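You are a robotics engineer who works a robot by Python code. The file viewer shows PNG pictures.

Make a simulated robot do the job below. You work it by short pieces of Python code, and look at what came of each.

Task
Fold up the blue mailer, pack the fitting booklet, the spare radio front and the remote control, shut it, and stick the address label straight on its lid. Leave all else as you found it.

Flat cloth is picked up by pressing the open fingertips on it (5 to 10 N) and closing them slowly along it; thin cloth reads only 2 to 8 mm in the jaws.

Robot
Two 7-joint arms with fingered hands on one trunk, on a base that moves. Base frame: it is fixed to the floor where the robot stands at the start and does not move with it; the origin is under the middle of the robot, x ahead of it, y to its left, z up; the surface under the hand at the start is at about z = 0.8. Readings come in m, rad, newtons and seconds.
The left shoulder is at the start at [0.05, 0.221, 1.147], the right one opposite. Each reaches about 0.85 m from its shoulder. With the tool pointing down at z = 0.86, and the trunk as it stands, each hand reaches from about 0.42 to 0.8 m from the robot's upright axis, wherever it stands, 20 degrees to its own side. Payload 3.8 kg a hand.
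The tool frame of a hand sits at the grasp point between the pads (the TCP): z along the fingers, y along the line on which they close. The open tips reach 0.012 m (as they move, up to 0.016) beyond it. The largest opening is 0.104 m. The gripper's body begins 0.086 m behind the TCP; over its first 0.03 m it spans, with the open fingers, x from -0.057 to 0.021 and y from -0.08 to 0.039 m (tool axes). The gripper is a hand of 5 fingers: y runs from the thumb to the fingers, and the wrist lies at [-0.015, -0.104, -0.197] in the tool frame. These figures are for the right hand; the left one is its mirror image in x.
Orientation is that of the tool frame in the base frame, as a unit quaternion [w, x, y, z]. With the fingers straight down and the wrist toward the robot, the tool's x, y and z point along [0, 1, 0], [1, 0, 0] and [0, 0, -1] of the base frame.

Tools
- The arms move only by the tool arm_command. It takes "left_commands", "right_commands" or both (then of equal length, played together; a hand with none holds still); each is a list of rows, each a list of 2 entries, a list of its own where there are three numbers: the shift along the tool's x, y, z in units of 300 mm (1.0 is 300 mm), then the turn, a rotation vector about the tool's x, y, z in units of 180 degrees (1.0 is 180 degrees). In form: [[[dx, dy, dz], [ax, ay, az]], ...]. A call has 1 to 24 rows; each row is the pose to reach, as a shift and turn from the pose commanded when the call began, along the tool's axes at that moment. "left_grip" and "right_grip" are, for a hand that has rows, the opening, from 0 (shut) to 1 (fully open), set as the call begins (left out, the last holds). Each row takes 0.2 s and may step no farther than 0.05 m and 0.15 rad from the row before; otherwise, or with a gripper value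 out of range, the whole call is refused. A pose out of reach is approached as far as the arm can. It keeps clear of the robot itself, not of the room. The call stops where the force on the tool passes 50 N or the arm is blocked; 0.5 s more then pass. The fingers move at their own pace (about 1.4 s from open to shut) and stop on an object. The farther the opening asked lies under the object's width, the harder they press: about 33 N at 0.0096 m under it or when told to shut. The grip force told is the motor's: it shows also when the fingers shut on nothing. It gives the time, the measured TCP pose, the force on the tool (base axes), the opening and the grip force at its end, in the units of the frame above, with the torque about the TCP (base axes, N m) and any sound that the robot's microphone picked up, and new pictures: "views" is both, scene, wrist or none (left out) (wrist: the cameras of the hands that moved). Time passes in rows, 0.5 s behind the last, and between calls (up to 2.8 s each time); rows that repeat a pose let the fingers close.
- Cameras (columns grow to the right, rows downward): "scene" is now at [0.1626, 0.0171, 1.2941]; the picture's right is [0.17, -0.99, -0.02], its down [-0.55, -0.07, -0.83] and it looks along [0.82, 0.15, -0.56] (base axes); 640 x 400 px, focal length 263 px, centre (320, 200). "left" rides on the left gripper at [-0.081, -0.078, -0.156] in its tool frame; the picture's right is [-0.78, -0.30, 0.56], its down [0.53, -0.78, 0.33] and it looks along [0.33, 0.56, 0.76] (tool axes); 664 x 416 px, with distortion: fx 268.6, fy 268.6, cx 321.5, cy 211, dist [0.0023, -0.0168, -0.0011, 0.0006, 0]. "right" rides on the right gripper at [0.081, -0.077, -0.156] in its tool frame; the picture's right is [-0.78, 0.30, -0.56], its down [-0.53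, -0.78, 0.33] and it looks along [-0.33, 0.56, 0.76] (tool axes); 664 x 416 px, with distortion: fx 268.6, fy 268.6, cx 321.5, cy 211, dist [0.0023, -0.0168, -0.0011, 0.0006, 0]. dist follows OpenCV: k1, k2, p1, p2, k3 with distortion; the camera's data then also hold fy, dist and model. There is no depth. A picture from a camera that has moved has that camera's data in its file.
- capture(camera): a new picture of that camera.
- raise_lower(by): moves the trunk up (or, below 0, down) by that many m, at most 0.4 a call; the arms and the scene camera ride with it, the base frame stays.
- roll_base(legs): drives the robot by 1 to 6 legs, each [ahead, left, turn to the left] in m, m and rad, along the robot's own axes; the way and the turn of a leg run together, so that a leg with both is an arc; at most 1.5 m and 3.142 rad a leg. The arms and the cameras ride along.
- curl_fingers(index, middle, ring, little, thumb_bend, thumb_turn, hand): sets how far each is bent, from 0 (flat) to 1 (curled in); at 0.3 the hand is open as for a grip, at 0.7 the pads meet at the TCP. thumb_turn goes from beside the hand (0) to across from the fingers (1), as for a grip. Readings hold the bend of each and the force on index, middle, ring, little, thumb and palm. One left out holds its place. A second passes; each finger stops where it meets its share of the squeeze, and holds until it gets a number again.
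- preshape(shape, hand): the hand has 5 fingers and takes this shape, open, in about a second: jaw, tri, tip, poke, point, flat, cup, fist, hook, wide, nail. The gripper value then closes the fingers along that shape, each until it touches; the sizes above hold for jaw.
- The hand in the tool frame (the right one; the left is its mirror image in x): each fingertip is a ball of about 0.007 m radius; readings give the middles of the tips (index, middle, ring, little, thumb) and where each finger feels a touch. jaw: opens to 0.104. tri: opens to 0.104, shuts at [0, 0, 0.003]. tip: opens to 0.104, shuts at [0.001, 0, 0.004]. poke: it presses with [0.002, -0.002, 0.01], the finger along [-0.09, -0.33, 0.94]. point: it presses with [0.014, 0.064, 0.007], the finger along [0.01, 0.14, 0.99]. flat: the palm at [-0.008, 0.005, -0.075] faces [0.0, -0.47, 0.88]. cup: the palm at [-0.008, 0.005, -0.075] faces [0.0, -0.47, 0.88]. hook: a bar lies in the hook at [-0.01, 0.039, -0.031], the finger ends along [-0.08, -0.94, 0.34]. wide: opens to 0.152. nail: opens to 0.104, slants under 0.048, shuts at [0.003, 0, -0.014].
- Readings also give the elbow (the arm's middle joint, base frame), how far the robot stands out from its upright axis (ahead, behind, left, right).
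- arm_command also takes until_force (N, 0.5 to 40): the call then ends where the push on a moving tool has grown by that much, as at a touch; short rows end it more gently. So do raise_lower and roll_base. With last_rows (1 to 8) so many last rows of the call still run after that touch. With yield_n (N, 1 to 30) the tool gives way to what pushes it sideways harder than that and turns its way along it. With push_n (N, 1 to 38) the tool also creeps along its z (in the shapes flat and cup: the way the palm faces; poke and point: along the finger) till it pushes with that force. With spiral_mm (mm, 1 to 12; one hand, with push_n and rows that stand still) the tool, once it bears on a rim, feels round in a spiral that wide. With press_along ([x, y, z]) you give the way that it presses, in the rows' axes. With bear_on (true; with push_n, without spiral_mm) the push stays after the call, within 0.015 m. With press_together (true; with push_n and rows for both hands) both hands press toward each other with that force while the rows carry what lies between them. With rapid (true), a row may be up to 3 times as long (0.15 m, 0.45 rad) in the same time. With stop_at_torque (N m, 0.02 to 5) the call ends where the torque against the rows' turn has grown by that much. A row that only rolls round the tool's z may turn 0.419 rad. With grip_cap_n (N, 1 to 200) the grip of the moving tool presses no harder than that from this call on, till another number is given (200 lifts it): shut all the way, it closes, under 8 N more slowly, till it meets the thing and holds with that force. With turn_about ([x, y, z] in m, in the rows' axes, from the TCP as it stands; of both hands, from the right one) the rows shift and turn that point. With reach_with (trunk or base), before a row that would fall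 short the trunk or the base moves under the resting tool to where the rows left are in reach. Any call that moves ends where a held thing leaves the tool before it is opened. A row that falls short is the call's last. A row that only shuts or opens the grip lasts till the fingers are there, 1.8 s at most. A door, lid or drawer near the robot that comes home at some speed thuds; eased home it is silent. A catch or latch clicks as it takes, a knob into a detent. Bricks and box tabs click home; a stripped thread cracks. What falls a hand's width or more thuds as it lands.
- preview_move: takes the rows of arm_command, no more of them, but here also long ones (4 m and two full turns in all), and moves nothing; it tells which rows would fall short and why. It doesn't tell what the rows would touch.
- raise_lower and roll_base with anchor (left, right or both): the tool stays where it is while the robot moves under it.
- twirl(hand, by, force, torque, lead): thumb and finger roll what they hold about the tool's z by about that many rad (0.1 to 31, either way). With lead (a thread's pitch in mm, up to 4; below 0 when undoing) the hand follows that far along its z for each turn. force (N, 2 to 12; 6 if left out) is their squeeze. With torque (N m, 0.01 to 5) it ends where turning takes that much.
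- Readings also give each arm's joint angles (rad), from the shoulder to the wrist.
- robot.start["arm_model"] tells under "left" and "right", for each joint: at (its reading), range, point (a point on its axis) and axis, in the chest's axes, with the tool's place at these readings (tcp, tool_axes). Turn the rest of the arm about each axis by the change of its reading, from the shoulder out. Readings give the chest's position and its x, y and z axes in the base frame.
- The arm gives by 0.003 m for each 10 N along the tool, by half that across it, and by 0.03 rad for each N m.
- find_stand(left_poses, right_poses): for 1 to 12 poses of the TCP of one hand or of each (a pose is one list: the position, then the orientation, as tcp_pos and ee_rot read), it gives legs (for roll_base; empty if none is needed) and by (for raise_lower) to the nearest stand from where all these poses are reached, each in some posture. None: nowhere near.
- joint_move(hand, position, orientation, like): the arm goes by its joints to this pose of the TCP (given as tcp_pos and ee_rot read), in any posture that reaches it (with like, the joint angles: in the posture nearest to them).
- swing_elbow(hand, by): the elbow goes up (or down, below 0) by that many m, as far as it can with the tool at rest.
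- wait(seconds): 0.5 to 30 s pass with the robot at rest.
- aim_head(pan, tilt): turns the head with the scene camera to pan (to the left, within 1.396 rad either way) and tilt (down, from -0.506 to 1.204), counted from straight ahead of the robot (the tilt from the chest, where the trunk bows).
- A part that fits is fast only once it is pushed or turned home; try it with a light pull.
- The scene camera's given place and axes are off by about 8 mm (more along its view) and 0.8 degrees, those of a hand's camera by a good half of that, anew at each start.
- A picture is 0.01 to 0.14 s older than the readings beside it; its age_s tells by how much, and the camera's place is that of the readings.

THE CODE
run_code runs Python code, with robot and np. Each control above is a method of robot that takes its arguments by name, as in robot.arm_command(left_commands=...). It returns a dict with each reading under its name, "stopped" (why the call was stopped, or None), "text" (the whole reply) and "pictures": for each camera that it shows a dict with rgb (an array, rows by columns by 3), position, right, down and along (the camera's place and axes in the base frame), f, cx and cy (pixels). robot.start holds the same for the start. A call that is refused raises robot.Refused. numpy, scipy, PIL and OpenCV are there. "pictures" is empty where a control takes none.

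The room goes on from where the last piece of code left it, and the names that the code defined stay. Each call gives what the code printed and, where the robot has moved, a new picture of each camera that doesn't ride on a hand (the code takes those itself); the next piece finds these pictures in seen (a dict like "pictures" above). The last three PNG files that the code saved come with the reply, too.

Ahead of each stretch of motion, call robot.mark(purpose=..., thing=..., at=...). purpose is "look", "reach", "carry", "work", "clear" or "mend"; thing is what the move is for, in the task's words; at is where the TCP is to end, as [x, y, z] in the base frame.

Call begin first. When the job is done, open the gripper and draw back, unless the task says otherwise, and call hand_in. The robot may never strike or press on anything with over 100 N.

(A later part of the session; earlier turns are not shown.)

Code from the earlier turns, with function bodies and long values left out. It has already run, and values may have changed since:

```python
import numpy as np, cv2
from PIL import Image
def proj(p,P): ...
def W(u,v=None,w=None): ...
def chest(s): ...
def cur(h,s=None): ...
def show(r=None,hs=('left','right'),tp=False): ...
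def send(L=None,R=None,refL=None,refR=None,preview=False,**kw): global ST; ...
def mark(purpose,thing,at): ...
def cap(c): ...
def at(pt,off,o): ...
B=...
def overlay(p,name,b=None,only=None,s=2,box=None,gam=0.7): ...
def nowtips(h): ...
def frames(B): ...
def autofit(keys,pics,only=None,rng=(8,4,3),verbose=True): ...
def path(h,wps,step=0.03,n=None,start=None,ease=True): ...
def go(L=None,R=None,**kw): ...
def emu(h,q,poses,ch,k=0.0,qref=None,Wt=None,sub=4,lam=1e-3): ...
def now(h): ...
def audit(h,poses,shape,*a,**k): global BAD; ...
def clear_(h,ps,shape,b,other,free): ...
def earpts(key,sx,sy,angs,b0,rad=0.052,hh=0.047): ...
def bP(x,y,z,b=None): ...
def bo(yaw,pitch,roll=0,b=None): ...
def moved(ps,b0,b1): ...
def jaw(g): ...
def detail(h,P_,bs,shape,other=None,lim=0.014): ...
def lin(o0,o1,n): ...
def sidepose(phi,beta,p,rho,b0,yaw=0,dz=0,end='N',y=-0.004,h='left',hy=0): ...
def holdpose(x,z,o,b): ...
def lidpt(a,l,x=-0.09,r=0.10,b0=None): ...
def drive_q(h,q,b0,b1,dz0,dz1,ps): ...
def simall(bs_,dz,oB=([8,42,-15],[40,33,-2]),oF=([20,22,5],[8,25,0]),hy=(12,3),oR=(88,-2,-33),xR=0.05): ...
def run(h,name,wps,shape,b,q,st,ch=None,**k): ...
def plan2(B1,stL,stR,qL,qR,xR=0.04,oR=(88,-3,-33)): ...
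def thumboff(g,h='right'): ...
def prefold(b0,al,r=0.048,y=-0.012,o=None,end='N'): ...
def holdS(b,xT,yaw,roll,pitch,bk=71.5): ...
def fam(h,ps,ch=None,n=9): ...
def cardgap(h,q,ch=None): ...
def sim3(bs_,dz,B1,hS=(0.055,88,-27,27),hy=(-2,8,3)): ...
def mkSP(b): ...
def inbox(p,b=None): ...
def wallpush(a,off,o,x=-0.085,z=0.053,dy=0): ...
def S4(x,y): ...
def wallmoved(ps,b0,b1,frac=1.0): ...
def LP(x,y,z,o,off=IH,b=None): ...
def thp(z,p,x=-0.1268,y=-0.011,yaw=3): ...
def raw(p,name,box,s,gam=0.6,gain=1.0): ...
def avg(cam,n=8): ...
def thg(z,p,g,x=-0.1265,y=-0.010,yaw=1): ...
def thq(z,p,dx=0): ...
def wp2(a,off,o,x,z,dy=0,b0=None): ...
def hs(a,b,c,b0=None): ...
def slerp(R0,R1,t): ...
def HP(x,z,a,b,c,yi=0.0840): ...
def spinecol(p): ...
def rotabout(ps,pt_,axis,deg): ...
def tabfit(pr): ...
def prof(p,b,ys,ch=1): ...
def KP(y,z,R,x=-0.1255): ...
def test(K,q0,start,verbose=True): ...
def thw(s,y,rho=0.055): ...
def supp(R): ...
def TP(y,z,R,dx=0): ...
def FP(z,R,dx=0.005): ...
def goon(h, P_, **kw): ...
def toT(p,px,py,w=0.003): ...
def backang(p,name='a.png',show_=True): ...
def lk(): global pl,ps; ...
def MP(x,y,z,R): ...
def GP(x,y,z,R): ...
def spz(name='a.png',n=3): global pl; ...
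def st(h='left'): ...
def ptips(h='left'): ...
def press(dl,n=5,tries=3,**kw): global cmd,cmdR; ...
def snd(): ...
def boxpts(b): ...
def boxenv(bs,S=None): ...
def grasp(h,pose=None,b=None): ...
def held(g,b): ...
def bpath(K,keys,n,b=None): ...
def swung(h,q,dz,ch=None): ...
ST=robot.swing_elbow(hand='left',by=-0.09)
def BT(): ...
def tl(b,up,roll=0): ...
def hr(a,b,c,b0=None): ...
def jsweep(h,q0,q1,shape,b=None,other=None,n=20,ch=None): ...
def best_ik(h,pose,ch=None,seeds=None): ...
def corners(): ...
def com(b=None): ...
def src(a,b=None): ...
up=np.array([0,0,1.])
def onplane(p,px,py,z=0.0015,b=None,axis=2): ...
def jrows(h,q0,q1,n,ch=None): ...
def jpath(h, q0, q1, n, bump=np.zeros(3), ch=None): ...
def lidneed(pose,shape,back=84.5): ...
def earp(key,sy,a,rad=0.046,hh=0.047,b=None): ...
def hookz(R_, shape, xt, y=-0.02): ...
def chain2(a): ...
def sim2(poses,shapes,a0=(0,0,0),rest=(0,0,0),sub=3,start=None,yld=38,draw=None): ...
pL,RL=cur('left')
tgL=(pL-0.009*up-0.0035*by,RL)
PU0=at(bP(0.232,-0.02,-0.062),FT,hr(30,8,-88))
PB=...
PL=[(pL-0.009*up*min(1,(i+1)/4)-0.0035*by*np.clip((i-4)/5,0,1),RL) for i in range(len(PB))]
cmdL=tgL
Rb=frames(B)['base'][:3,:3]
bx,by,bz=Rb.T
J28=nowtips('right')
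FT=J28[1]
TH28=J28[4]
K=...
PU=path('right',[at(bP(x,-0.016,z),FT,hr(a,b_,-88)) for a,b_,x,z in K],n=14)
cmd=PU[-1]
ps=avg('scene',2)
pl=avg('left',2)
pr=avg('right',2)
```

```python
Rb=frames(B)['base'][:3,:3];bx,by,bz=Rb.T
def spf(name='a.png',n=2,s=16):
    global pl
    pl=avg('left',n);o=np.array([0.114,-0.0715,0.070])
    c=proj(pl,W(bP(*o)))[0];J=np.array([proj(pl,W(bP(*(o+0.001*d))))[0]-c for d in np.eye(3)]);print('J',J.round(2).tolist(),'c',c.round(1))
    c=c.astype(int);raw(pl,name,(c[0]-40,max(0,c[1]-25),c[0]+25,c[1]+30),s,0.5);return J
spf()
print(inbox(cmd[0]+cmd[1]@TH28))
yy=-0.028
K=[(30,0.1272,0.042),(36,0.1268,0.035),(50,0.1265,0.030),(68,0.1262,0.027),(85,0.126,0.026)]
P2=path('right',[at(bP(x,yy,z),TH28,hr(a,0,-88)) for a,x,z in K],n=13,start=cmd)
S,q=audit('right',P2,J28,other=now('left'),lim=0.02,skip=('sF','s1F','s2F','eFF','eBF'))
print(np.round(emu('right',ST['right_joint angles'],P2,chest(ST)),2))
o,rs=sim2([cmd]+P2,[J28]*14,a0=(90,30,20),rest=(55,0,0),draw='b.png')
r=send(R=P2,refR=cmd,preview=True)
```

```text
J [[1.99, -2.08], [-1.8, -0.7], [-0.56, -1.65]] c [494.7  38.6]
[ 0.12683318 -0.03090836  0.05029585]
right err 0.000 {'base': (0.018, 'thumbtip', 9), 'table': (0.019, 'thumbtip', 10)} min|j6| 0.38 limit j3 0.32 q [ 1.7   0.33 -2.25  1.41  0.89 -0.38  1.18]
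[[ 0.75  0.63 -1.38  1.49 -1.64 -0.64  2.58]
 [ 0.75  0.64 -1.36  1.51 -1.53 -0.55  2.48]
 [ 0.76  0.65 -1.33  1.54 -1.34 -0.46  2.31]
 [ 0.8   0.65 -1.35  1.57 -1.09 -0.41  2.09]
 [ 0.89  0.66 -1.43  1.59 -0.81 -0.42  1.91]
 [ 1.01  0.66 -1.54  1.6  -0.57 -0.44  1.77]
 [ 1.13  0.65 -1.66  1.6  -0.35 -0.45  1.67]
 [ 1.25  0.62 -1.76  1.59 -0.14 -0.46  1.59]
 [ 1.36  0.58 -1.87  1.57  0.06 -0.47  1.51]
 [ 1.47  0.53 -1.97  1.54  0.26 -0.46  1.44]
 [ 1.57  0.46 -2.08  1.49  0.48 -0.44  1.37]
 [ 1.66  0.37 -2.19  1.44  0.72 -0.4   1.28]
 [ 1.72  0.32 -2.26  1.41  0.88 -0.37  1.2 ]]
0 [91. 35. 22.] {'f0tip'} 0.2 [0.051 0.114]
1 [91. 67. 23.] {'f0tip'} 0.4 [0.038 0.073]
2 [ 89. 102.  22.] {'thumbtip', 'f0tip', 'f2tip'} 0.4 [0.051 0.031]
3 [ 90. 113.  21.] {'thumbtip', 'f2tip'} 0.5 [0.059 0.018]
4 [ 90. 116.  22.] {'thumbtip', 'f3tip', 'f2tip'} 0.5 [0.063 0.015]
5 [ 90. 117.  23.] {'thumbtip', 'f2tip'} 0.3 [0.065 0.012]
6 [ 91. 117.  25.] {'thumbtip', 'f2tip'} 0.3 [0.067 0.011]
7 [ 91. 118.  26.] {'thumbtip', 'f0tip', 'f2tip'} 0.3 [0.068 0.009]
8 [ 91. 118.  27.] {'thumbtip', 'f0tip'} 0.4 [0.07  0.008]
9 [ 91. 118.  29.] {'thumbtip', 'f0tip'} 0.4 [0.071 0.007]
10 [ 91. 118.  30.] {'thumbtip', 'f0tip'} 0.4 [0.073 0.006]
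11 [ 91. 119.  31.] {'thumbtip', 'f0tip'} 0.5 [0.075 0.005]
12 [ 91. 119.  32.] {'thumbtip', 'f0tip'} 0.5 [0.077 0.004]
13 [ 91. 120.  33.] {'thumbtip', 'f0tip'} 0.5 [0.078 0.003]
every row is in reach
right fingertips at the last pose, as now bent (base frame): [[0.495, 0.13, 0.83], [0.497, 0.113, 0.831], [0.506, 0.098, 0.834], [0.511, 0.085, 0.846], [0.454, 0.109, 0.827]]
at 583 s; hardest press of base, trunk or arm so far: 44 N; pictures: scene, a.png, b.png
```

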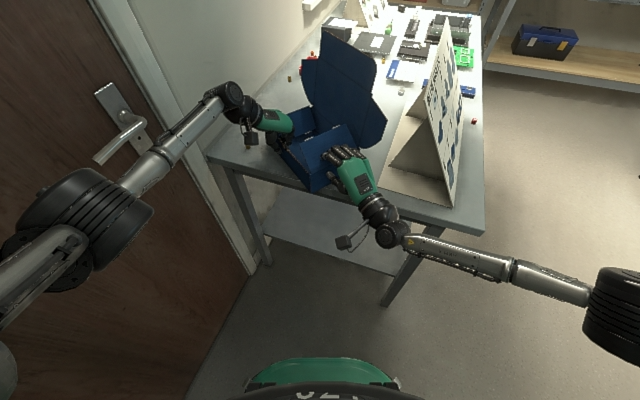

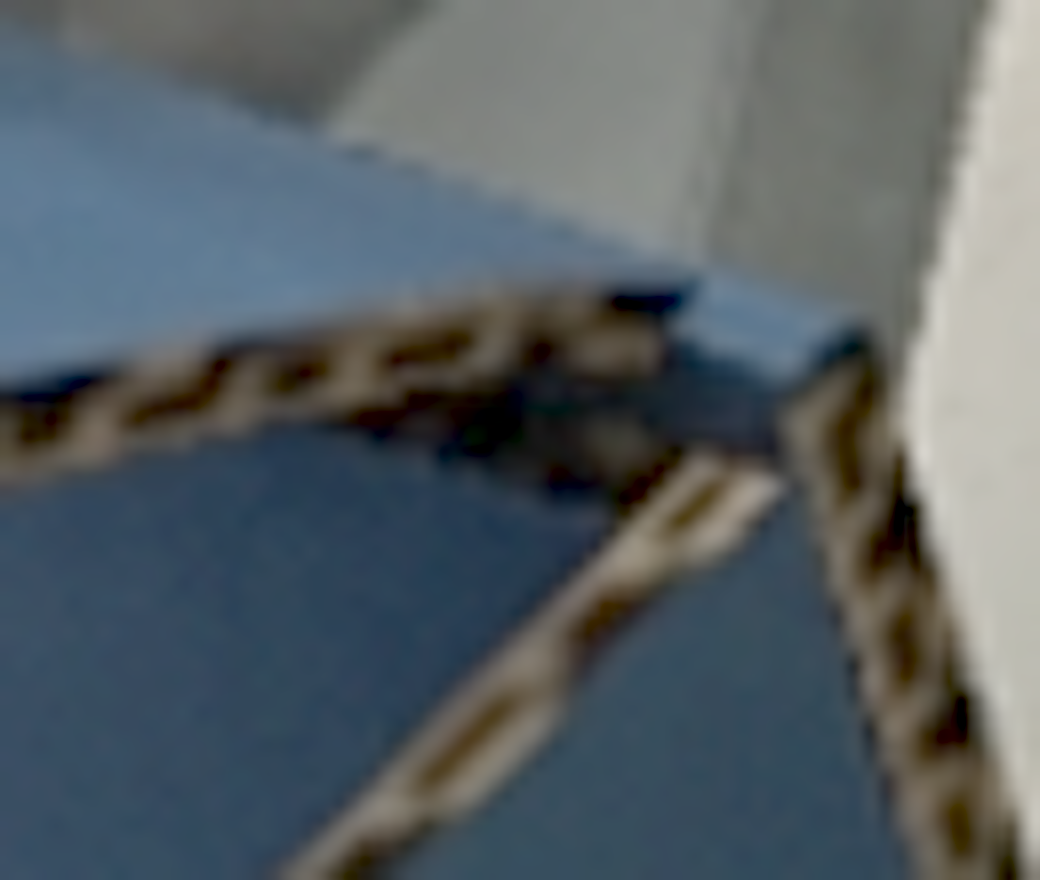

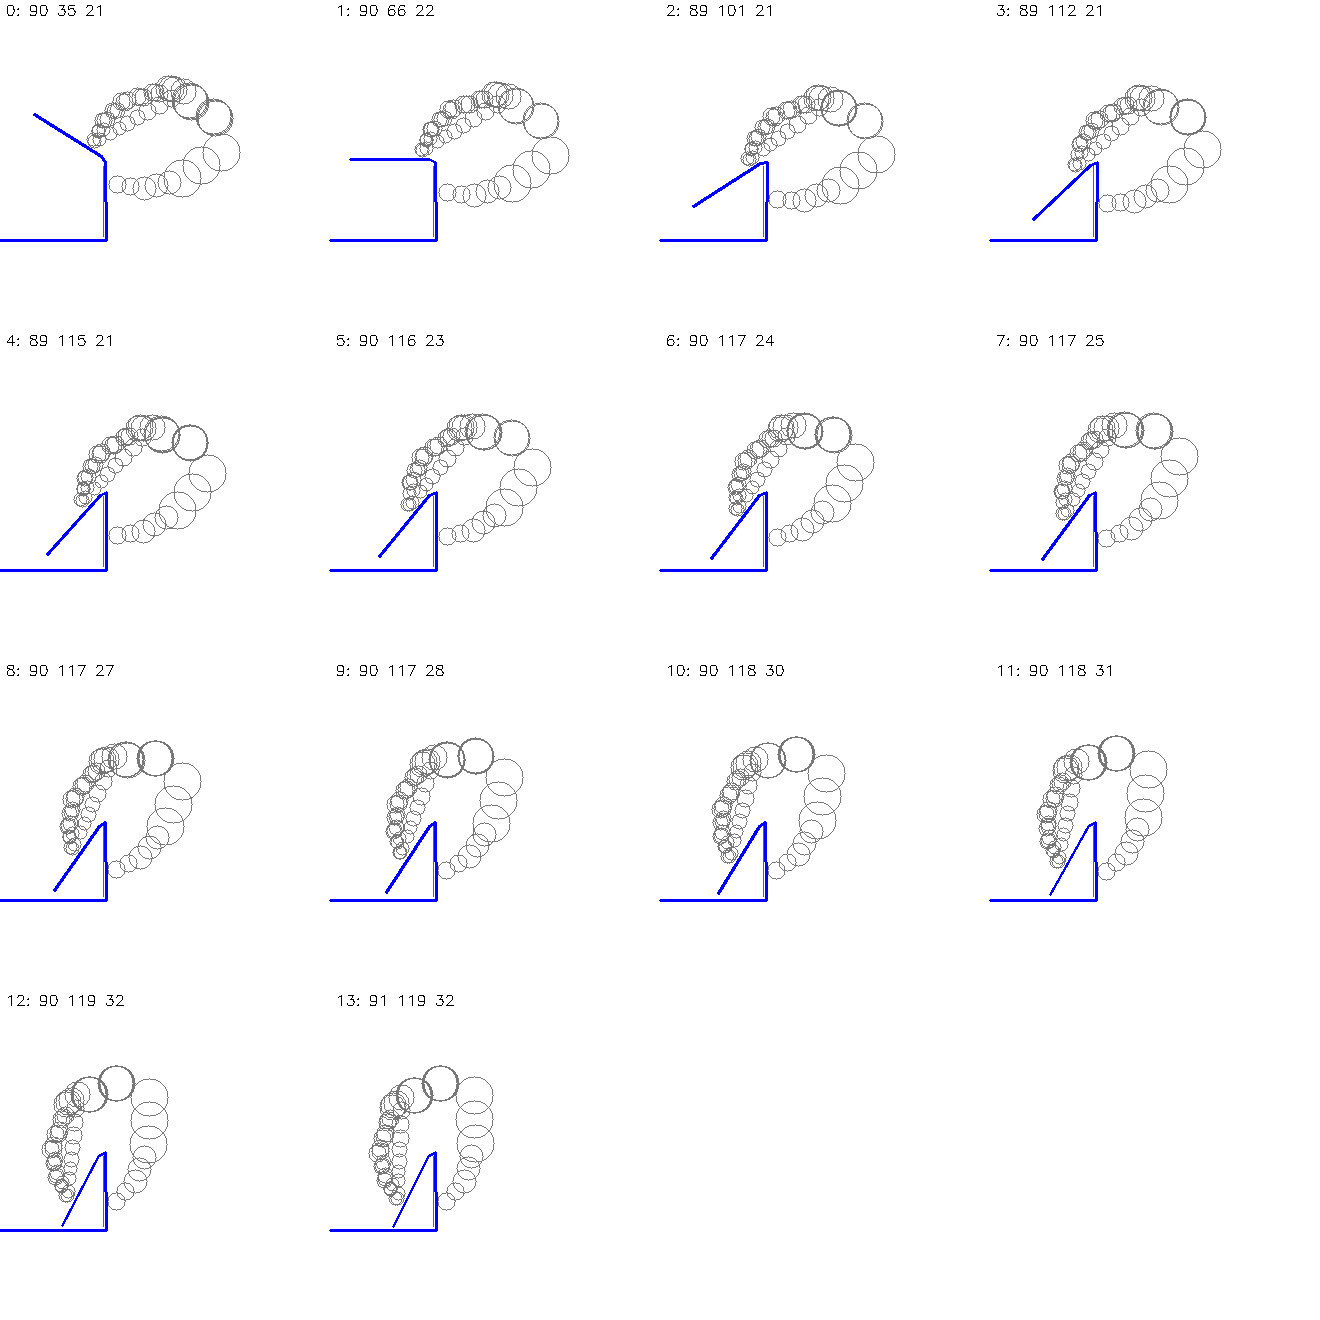

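```python
K=[(28.5,0.127,0.046),(31,0.127,0.040),(34,0.127,0.036),(38,0.1268,0.033)]
P2=[at(bP(x,-0.03,z),TH28,hr(a,0,-88)) for a,x,z in K]
mark('work','blue mailer inner wall',P2[-1][0])
r=send(R=P2,refR=cmd);cmd=P2[-1];show();st('right');snd()
B.update(s1F=80,s2F=50);J=spf();overlay(pl,'b.png',s=3,box=(330,0,600,200),only=['sF','s1F','s2F','front']);pr=cap('right');raw(pr,'c.png',(180,160,460,400),4)
```

```text
t 584.8 stopped: None []
  left [-0.208   0.1267  0.0391] [-43.9   1.3   8.6] F [ 3.7  3.9 12.6] gap 0.0 ff [25.4, 3.5, 2.8, 0.1, 30.8, 0.0] elb [-0.62  0.15  0.27] [('left_touch', [[-0.0074, -0.0001, 0.0036], [0.011, -0.0016, 0.0035], [0.027, -0.0038, -0.0002], None, [0.0014, -0.0035, 0.0022]])]
  right [-0.2559 -0.0203  0.0607] [51.8 52.6  1.4] F [-2.  -2.1  8.8] gap 0.0319 ff [3.8, 2.8, 1.1, 0.0, 0.0, 0.0] elb [-0.49 -0.49  0.22] [('right_touch', [[0.0067, 0.0178, 0.0057], [-0.0101, 0.0192, 0.0065], [-0.028, 0.0176, 0.0023], None, None])]
tips [[97.6, -32.3, 76.3], [95.9, -14.9, 75.1], [101.2, 1.8, 75.8], [110.8, 15.3, 83.7], [126.2, -28.5, 38.8]]
touch [[98.9, -33.2, 70.0], [97.9, -16.3, 70.2], [102.7, 1.5, 71.1], None, None]
['t: 584.8', 'hardest press of base, trunk or arm so far: 44 N', 'stops so far: 1']
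J [[1.99, -2.08], [-1.8, -0.7], [-0.56, -1.65]] c [494.5  38.5]
at 585 s; hardest press of base, trunk or arm so far: 44 N; pictures: scene, a.png, b.png, c.png
```

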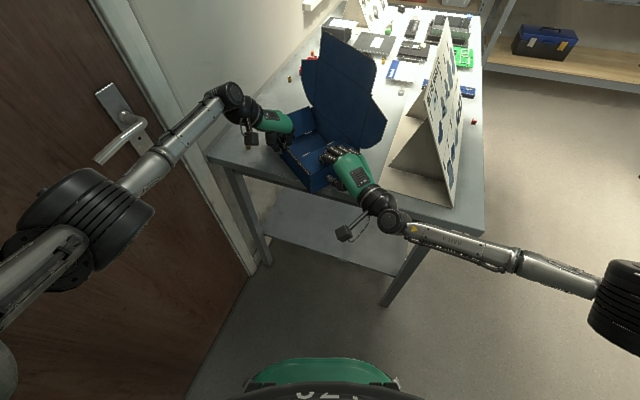

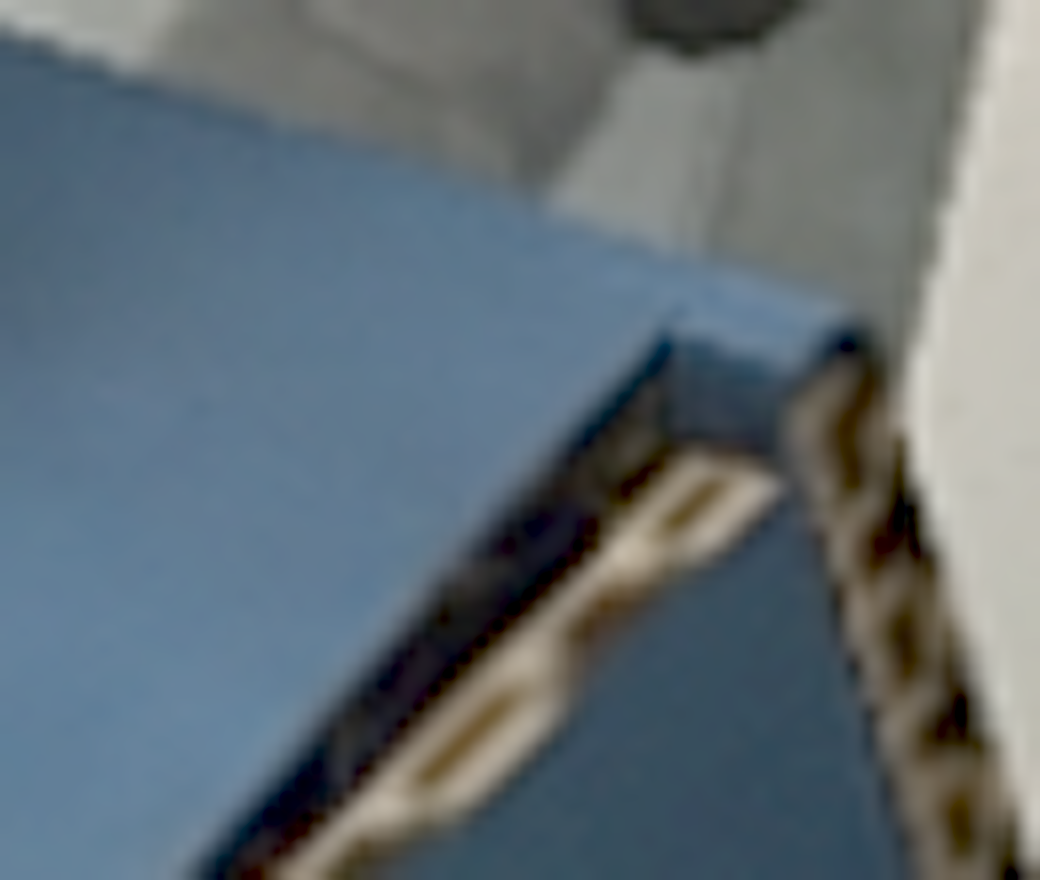

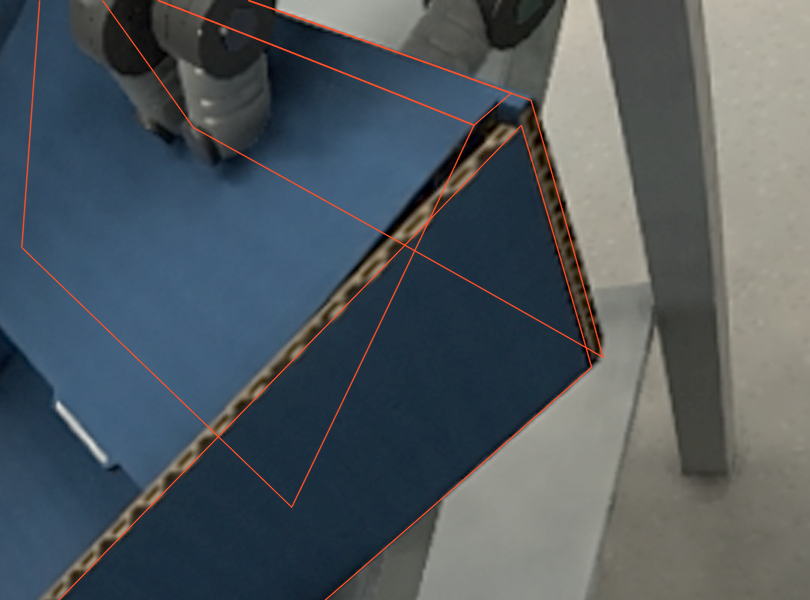

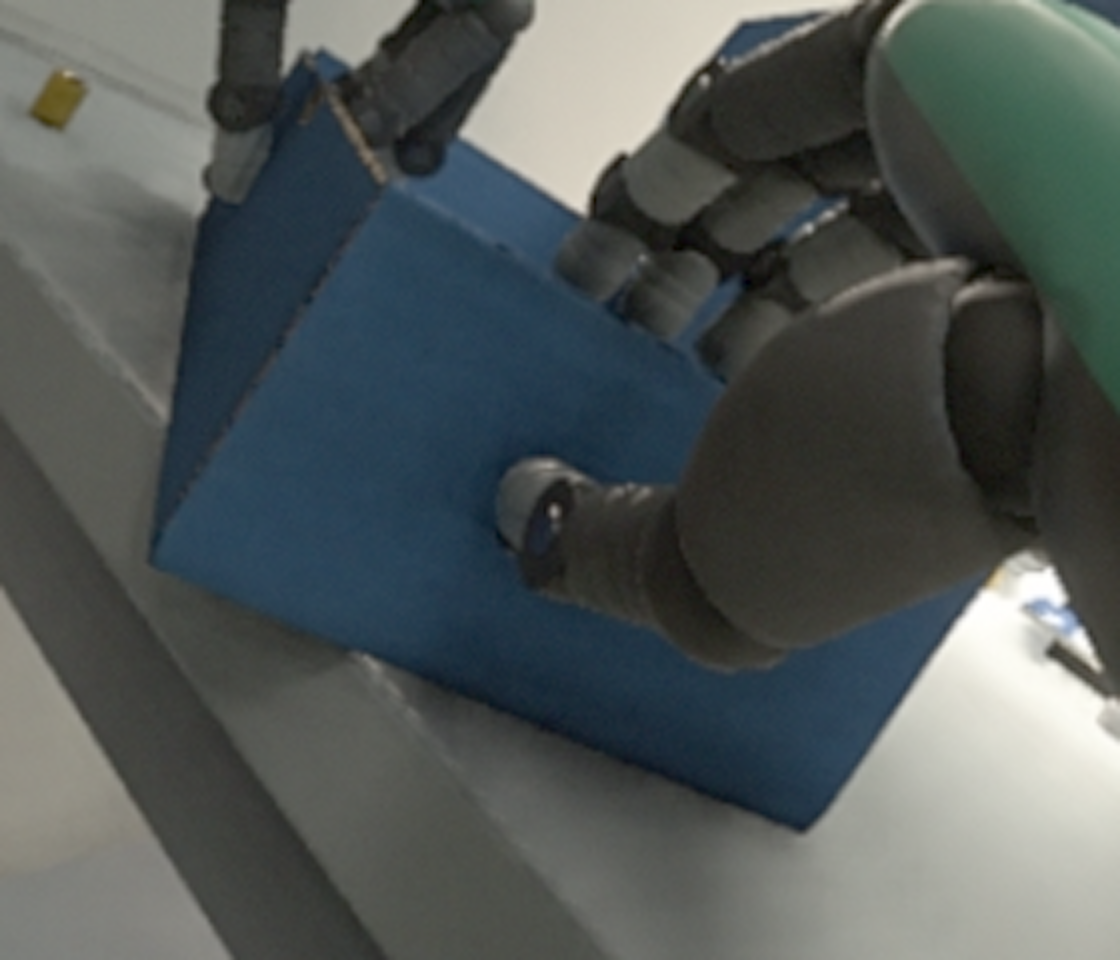

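```python
def xsec(p,name,cands,off=(0,0),s=16,sg=1,o=None):
    o=np.array([sg*0.114,-0.0715,0.070]) if o is None else o
    c=proj(p,W(bP(*o)))[0].astype(int);x0,y0=c[0]-35,max(0,c[1]-22);x1,y1=x0+60,y0+55
    im=cv2.resize(p['rgb'][y0:y1,x0:x1].astype(float)/255,None,fx=s,fy=s,interpolation=cv2.INTER_CUBIC);im=(np.clip(im,0,1)**0.5*255).astype(np.uint8).copy()
    def ln(P,col):
        uv=(proj(p,np.array([W(bP(sg*x,y,z)) for x,y,z in P]))+np.array(off)-[x0,y0]+0.5)*s
        cv2.polylines(im,[uv.round().astype(np.int32)],True,col,1,cv2.LINE_AA)
    for a,col in zip(cands,[(255,60,40),(60,255,60),(255,255,0)]):
        q=chain2(a)
        for j,y in ((0,-0.075),(1,-0.0715),(2,-0.0715)):
            d=q[j+1]-q[j];n=np.array([-d[1],d[0]])/np.linalg.norm(d)*0.0015
            ln([(x,y,z) for x,z in (q[j]+n,q[j+1]+n,q[j+1]-n,q[j]-n)],col)
    a=np.radians(B['front']);yt=-0.075-0.0695*np.cos(a)
    ln([(0.1145,yt-0.0015,0.0695),(0.1145,yt+0.0015,0.0695),(0.08,yt+0.0015,0.0695),(0.08,yt-0.0015,0.0695)],(255,0,255))
    Image.fromarray(im).save(name)
B['front']=89
xsec(pl,'a.png',[(90,50,62),(90,90,22)])
```

```text
at 585 s; hardest press of base, trunk or arm so far: 44 N; pictures: a.png
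```

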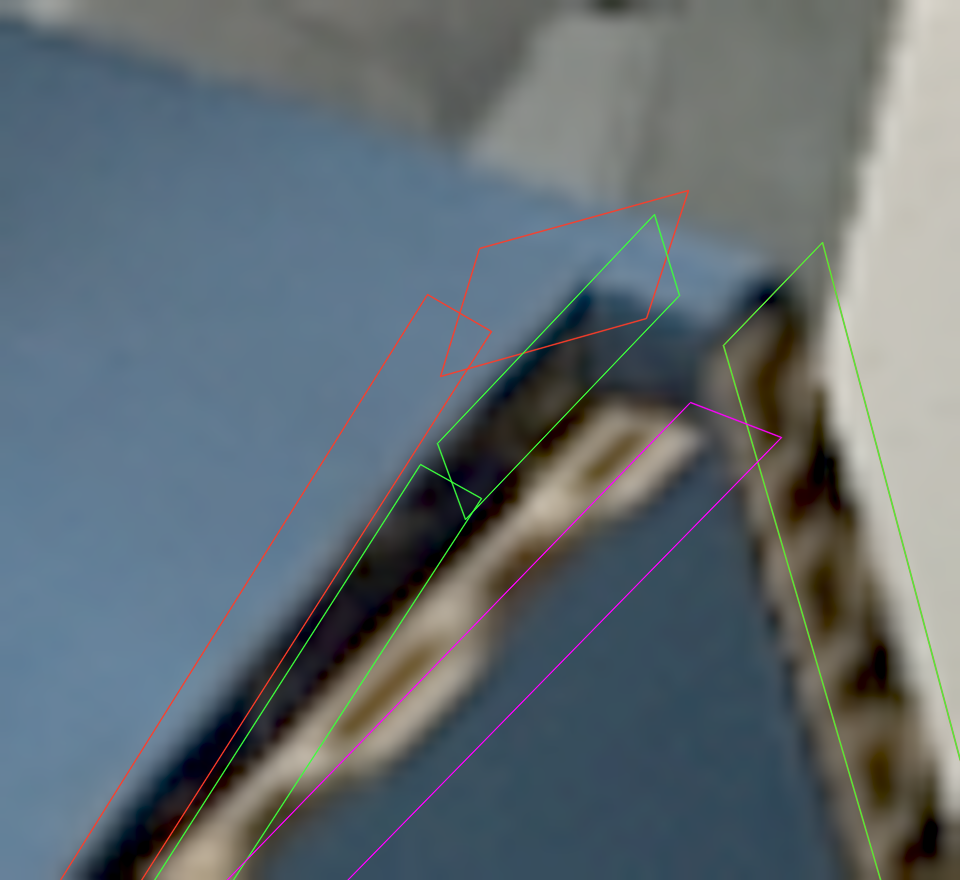

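```python
yy=-0.029
K=[(50,0.1265,0.028),(68,0.1262,0.025),(85,0.126,0.025)]
P3=path('right',[at(bP(x,yy,z),TH28,hr(a,0,-88)) for a,x,z in K],n=9,start=cmd)
S,q=audit('right',P3,J28,other=now('left'),lim=0.02,skip=('sF','s1F','s2F','eFF','eBF'));assert not BAD
r=send(R=P3,refR=cmd);cmd=P3[-1];show();st('right');snd();print(np.round(ST['right_joint angles'],2))
B.update(s1F=88,s2F=60);pl=avg('left',2);xsec(pl,'a.png',[(90,60,88),(90,90,58)],off=(-1.9,2.2));overlay(pl,'b.png',s=3,box=(330,0,600,200),only=['sF','s1F','s2F','front']);pr=cap('right');overlay(pr,'c.png',s=3,box=(150,100,500,400))
```

```text
right err 0.000 {'base': (0.016, 'thumbtip', 6), 'table': (0.018, 'thumbtip', 4)} min|j6| 0.38 limit j3 0.31 q [ 1.71  0.32 -2.26  1.41  0.88 -0.38  1.2 ]
t 587.2 stopped: None []
  left [-0.2078  0.1266  0.039 ] [-44.1   1.    8.7] F [ 2.5  3.5 13.6] gap 0.0 ff [24.7, 3.6, 3.5, 0.0, 31.9, 0.0] elb [-0.62  0.15  0.27] [('left_touch', [[-0.0066, 0.0002, 0.0043], [0.0097, -0.0016, 0.0041], [0.0275, -0.0037, -0.0002], None, [0.0011, -0.0041, 0.0021]])]
  right [-0.249  -0.011   0.0332] [51.7  4.8  0.3] F [1.4 0.6 1.7] gap 0.0295 ff [0.4, 1.6, 0.0, 0.0, 0.7, 0.1] elb [-0.4  -0.37  0.4 ] [('right_touch', [[0.0061, 0.0144, 0.0061], [-0.0097, 0.0157, 0.0062], None, None, [0.0014, -0.0156, 0.0032]])]
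tips [[81.2, -33.0, 29.6], [81.2, -16.1, 29.0], [81.9, 1.7, 33.6], [81.9, 15.2, 45.1], [124.9, -29.6, 27.1]]
touch [[87.8, -32.9, 26.9], [87.0, -17.1, 26.8], None, None, [118.1, -29.1, 27.2]]
['t: 587.2', 'hardest press of base, trunk or arm so far: 44 N', 'stops so far: 1']
[ 1.68  0.33 -2.22  1.4   0.9  -0.39  1.14]
at 587 s; hardest press of base, trunk or arm so far: 44 N; pictures: scene, a.png, b.png, c.png
```

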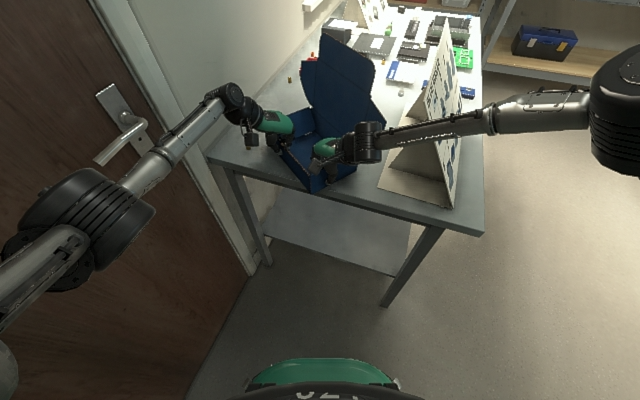

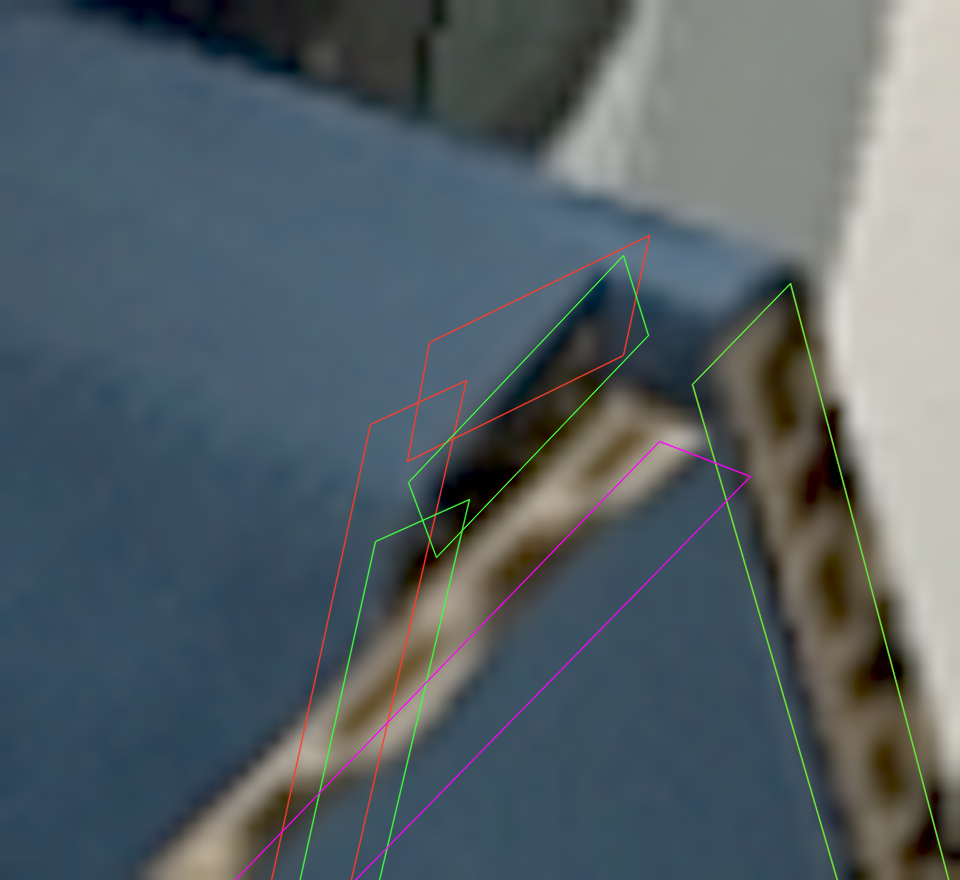

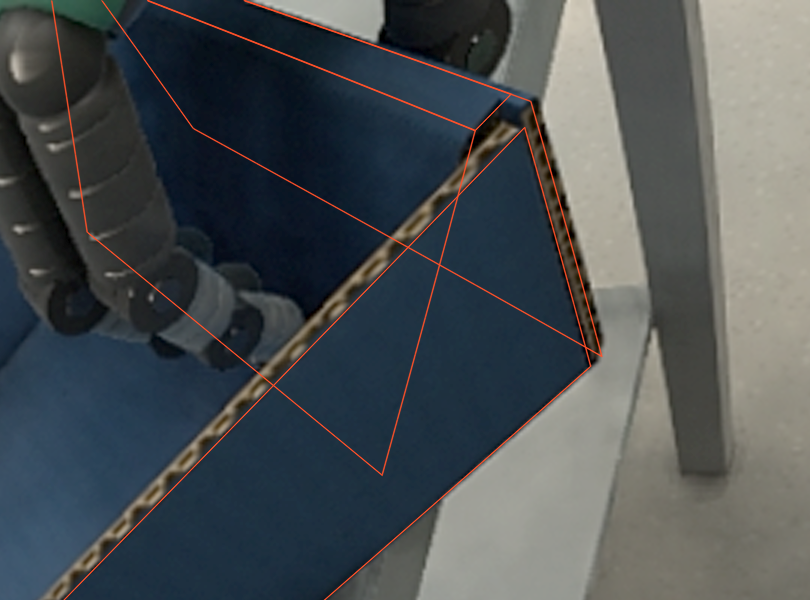

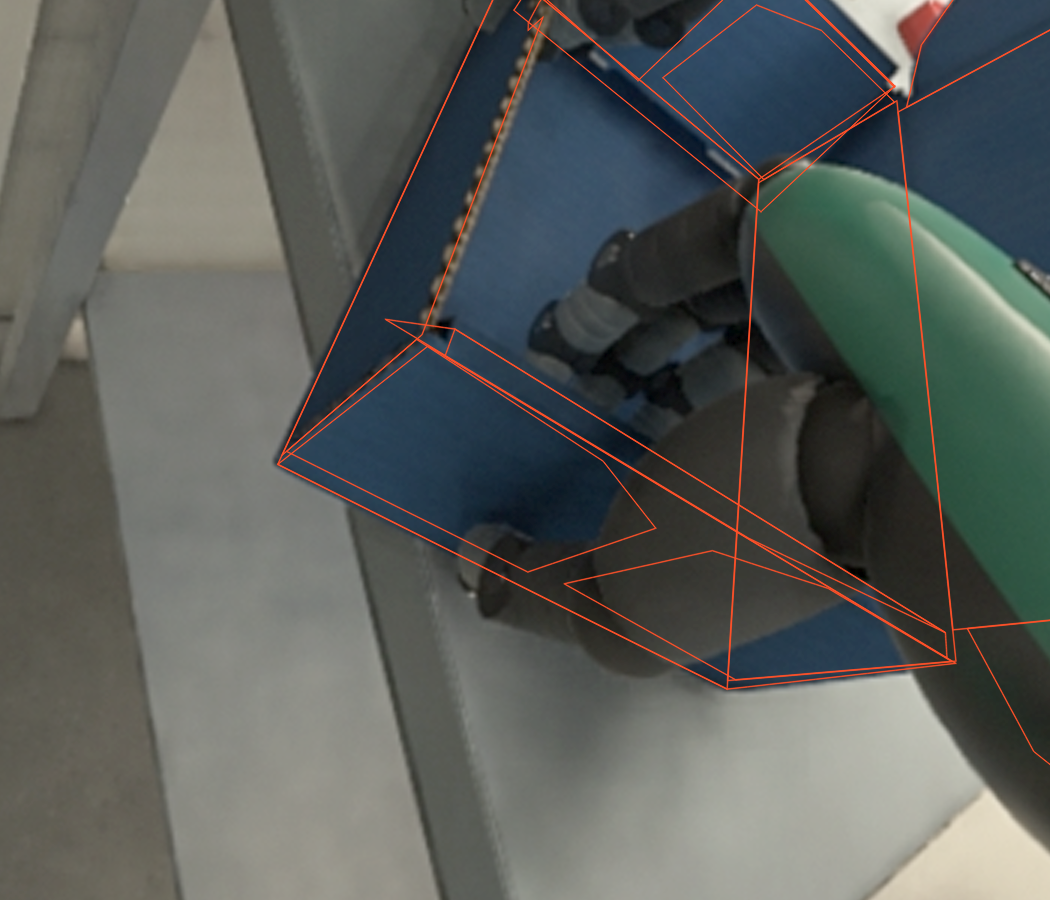

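```python
tg=MP(0.1140,yy,0.027,hr(87,0,-88))
P4=[(cmd[0]+(tg[0]-cmd[0])*0.55,slerp(cmd[1],tg[1],0.55))]+[tg]*4
mark('work','blue mailer inner wall',tg[0])
r=send(R=P4,refR=cmd,right_grip=0,grip_cap_n=40);cmd=tg;show();st('right');snd()
B.update(s1F=90,s2F=90);pl=avg('left',2);xsec(pl,'a.png',[(90,62,118),(90,90,90)],off=(-1.9,2.2));overlay(pl,'b.png',s=3,box=(330,0,600,200),only=['sF','s1F','s2F','front']);pr=cap('right');overlay(pr,'c.png',s=3,box=(150,100,500,400))
```

```text
t 588.7 stopped: None []
  left [-0.2067  0.1264  0.0378] [-44.1   1.    8.7] F [ 0.1  1.8 13.4] gap 0.0 ff [24.4, 3.6, 3.6, 0.0, 31.9, 0.1] elb [-0.62  0.16  0.27] [('left_mean force', [1.05, 0.51, 13.61]), ('left_touch', [[-0.0077, -0.0001, 0.0034], [0.0105, -0.0017, 0.0037], [0.0272, -0.0036, 0.0], None, [0.0, -0.0038, 0.002]])]
  right [-0.2553 -0.0202  0.0304] [51.6  2.7 -0.1] F [ 0.2 -3.5 -0.9] gap 0.0117 ff [15.4, 7.0, 1.7, 1.4, 27.1, 0.1] elb [-0.4  -0.38  0.41] [('right_mean force', [-0.75, -0.48, -0.19]), ('right_touch', [[0.0092, 0.006, 0.0023], [-0.0108, 0.0051, 0.0018], [-0.0273, 0.0068, -0.0004], [-0.0426, 0.0082, -0.0132], [0.0025, -0.0039, 0.0014]])]
tips [[104.7, -36.7, 26.1], [103.4, -15.2, 27.9], [102.0, 0.8, 30.2], [103.0, 15.0, 42.1], [121.9, -27.8, 28.9]]
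touch [[107.6, -35.7, 26.9], [109.1, -15.8, 27.4], [108.0, 0.8, 29.7], [107.7, 16.1, 42.5], [117.7, -29.4, 27.3]]
['t: 588.7', 'hardest press of base, trunk or arm so far: 44 N', 'stops so far: 1']
at 589 s; hardest press of base, trunk or arm so far: 44 N; pictures: scene, a.png, b.png, c.png
```

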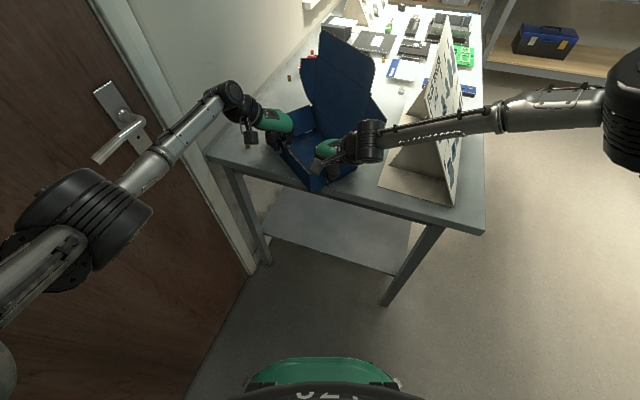

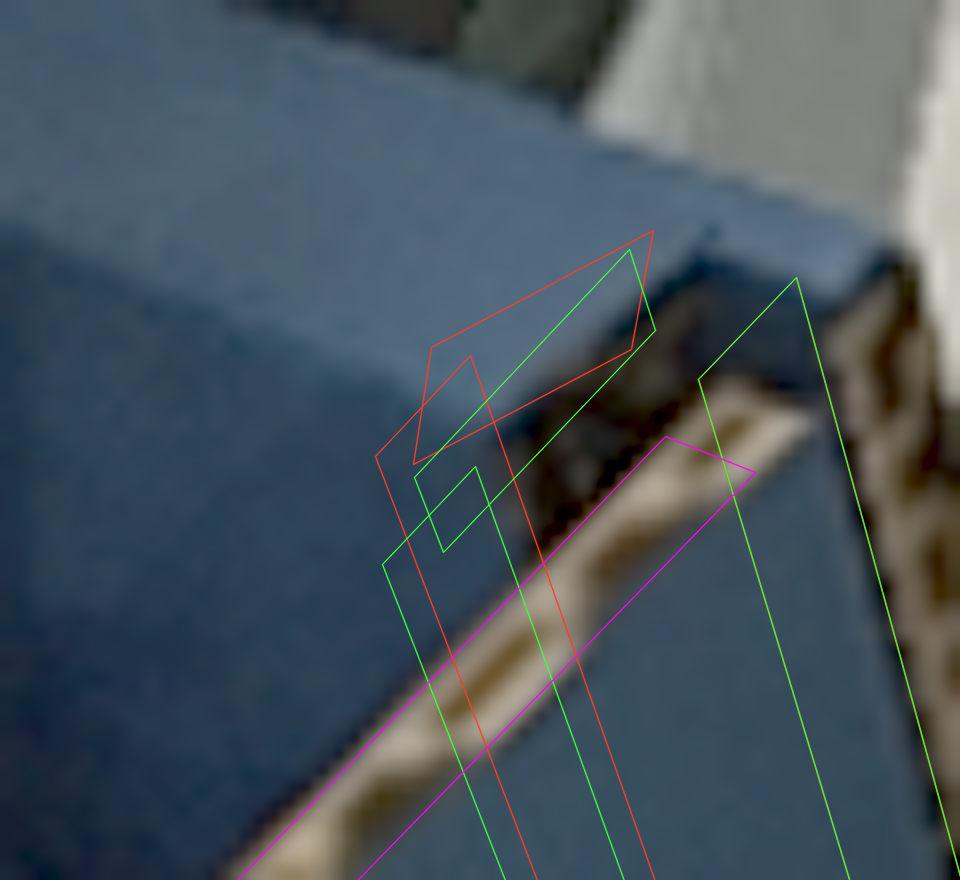

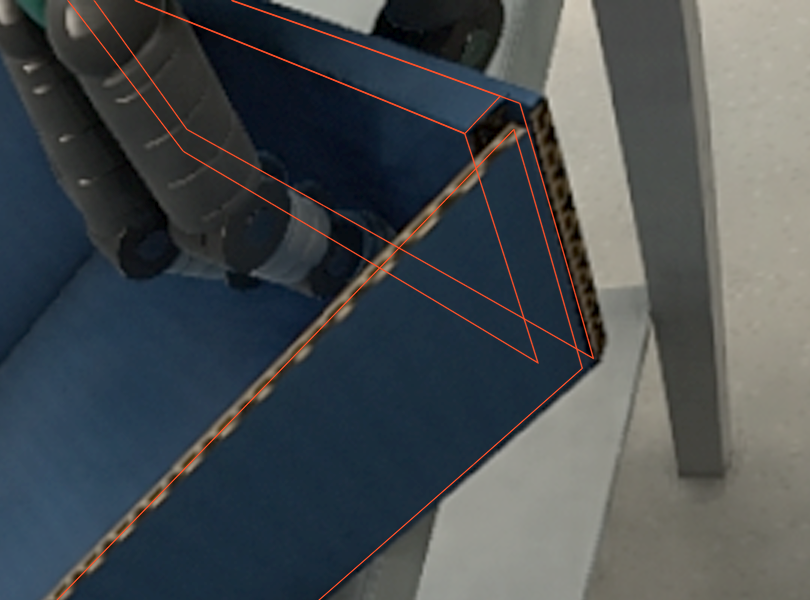

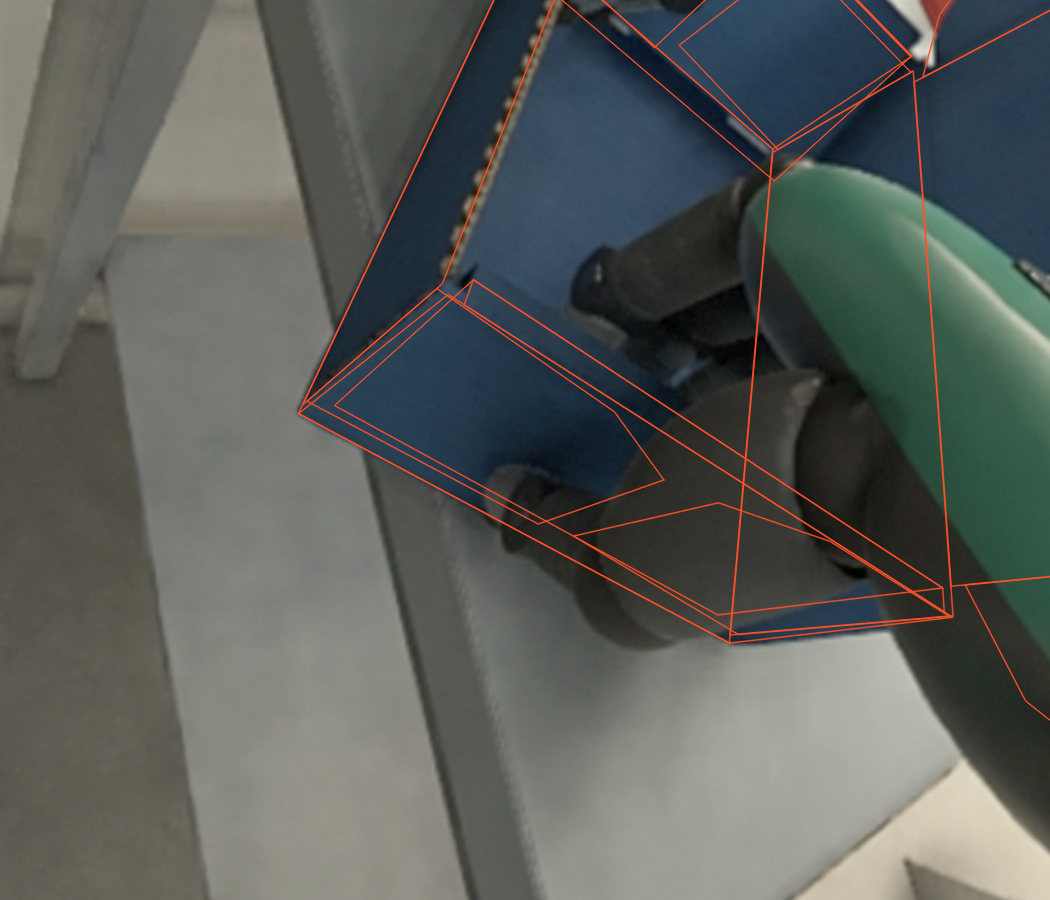

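```python
P5=[MP(0.1140,yy,0.027-0.006*i/6,hr(87+18*i/6,0,-88)) for i in range(1,7)]
S,q=audit('right',P5,nowtips('right'),other=now('left'),lim=0.01,skip=('eFF','eBF'));assert not BAD
r=send(R=P5,refR=cmd);cmd=P5[-1];show();st('right');snd()
pl=avg('left',2);xsec(pl,'a.png',[(90,62,118),(90,90,90)],off=(4.3,0.8));overlay(pl,'b.png',s=3,box=(330,0,600,200),only=['sF','s1F','s2F','front'])
```

```text
right err 0.000 {'sF': (-0.006, 'thumbtip', 3), 's1F': (0.004, 'f3', 0), 's2F': (-0.003, 'f0tip', 4), 'other': (0.046, 'mcp', 'mcp', 5)} min|j6| 0.44 limit j3 0.31 q [ 1.66  0.17 -2.17  1.12  1.68 -0.7   0.43]
t 590.4 stopped: None []
  left [-0.2068  0.1259  0.0379] [-44.1   1.1   8.6] F [ 2.7  1.4 11.4] gap 0.0 ff [24.1, 2.3, 5.4, 0.1, 30.5, 0.1] elb [-0.62  0.15  0.28] [('left_touch', [[-0.0073, 0.0003, 0.0041], [0.0108, -0.0028, 0.0038], [0.028, -0.0048, -0.0003], None, [0.0011, -0.0045, 0.0012]])]
  right [-0.2559 -0.0172  0.0291] [ 51.7 -14.8  -0.3] F [-0.6 -2.7  7.8] gap 0.0093 ff [17.8, 7.5, 1.3, 0.1, 30.0, 0.0] elb [-0.41 -0.33  0.39] [('right_touch', [[0.0082, 0.0045, 0.0033], [-0.012, 0.0052, 0.0049], [-0.0264, 0.0037, 0.0], None, [0.0, -0.0062, -0.0004]])]
tips [[104.6, -36.9, 23.7], [103.9, -17.3, 23.0], [102.5, -1.3, 26.2], [101.9, 13.8, 36.7], [123.1, -29.5, 29.7]]
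touch [[108.2, -37.1, 23.2], [108.5, -16.9, 21.6], [109.1, -2.5, 26.8], None, [117.8, -29.2, 29.6]]
['t: 590.4', 'hardest press of base, trunk or arm so far: 44 N', 'stops so far: 1']
at 590 s; hardest press of base, trunk or arm so far: 44 N; pictures: scene, a.png, b.png
```

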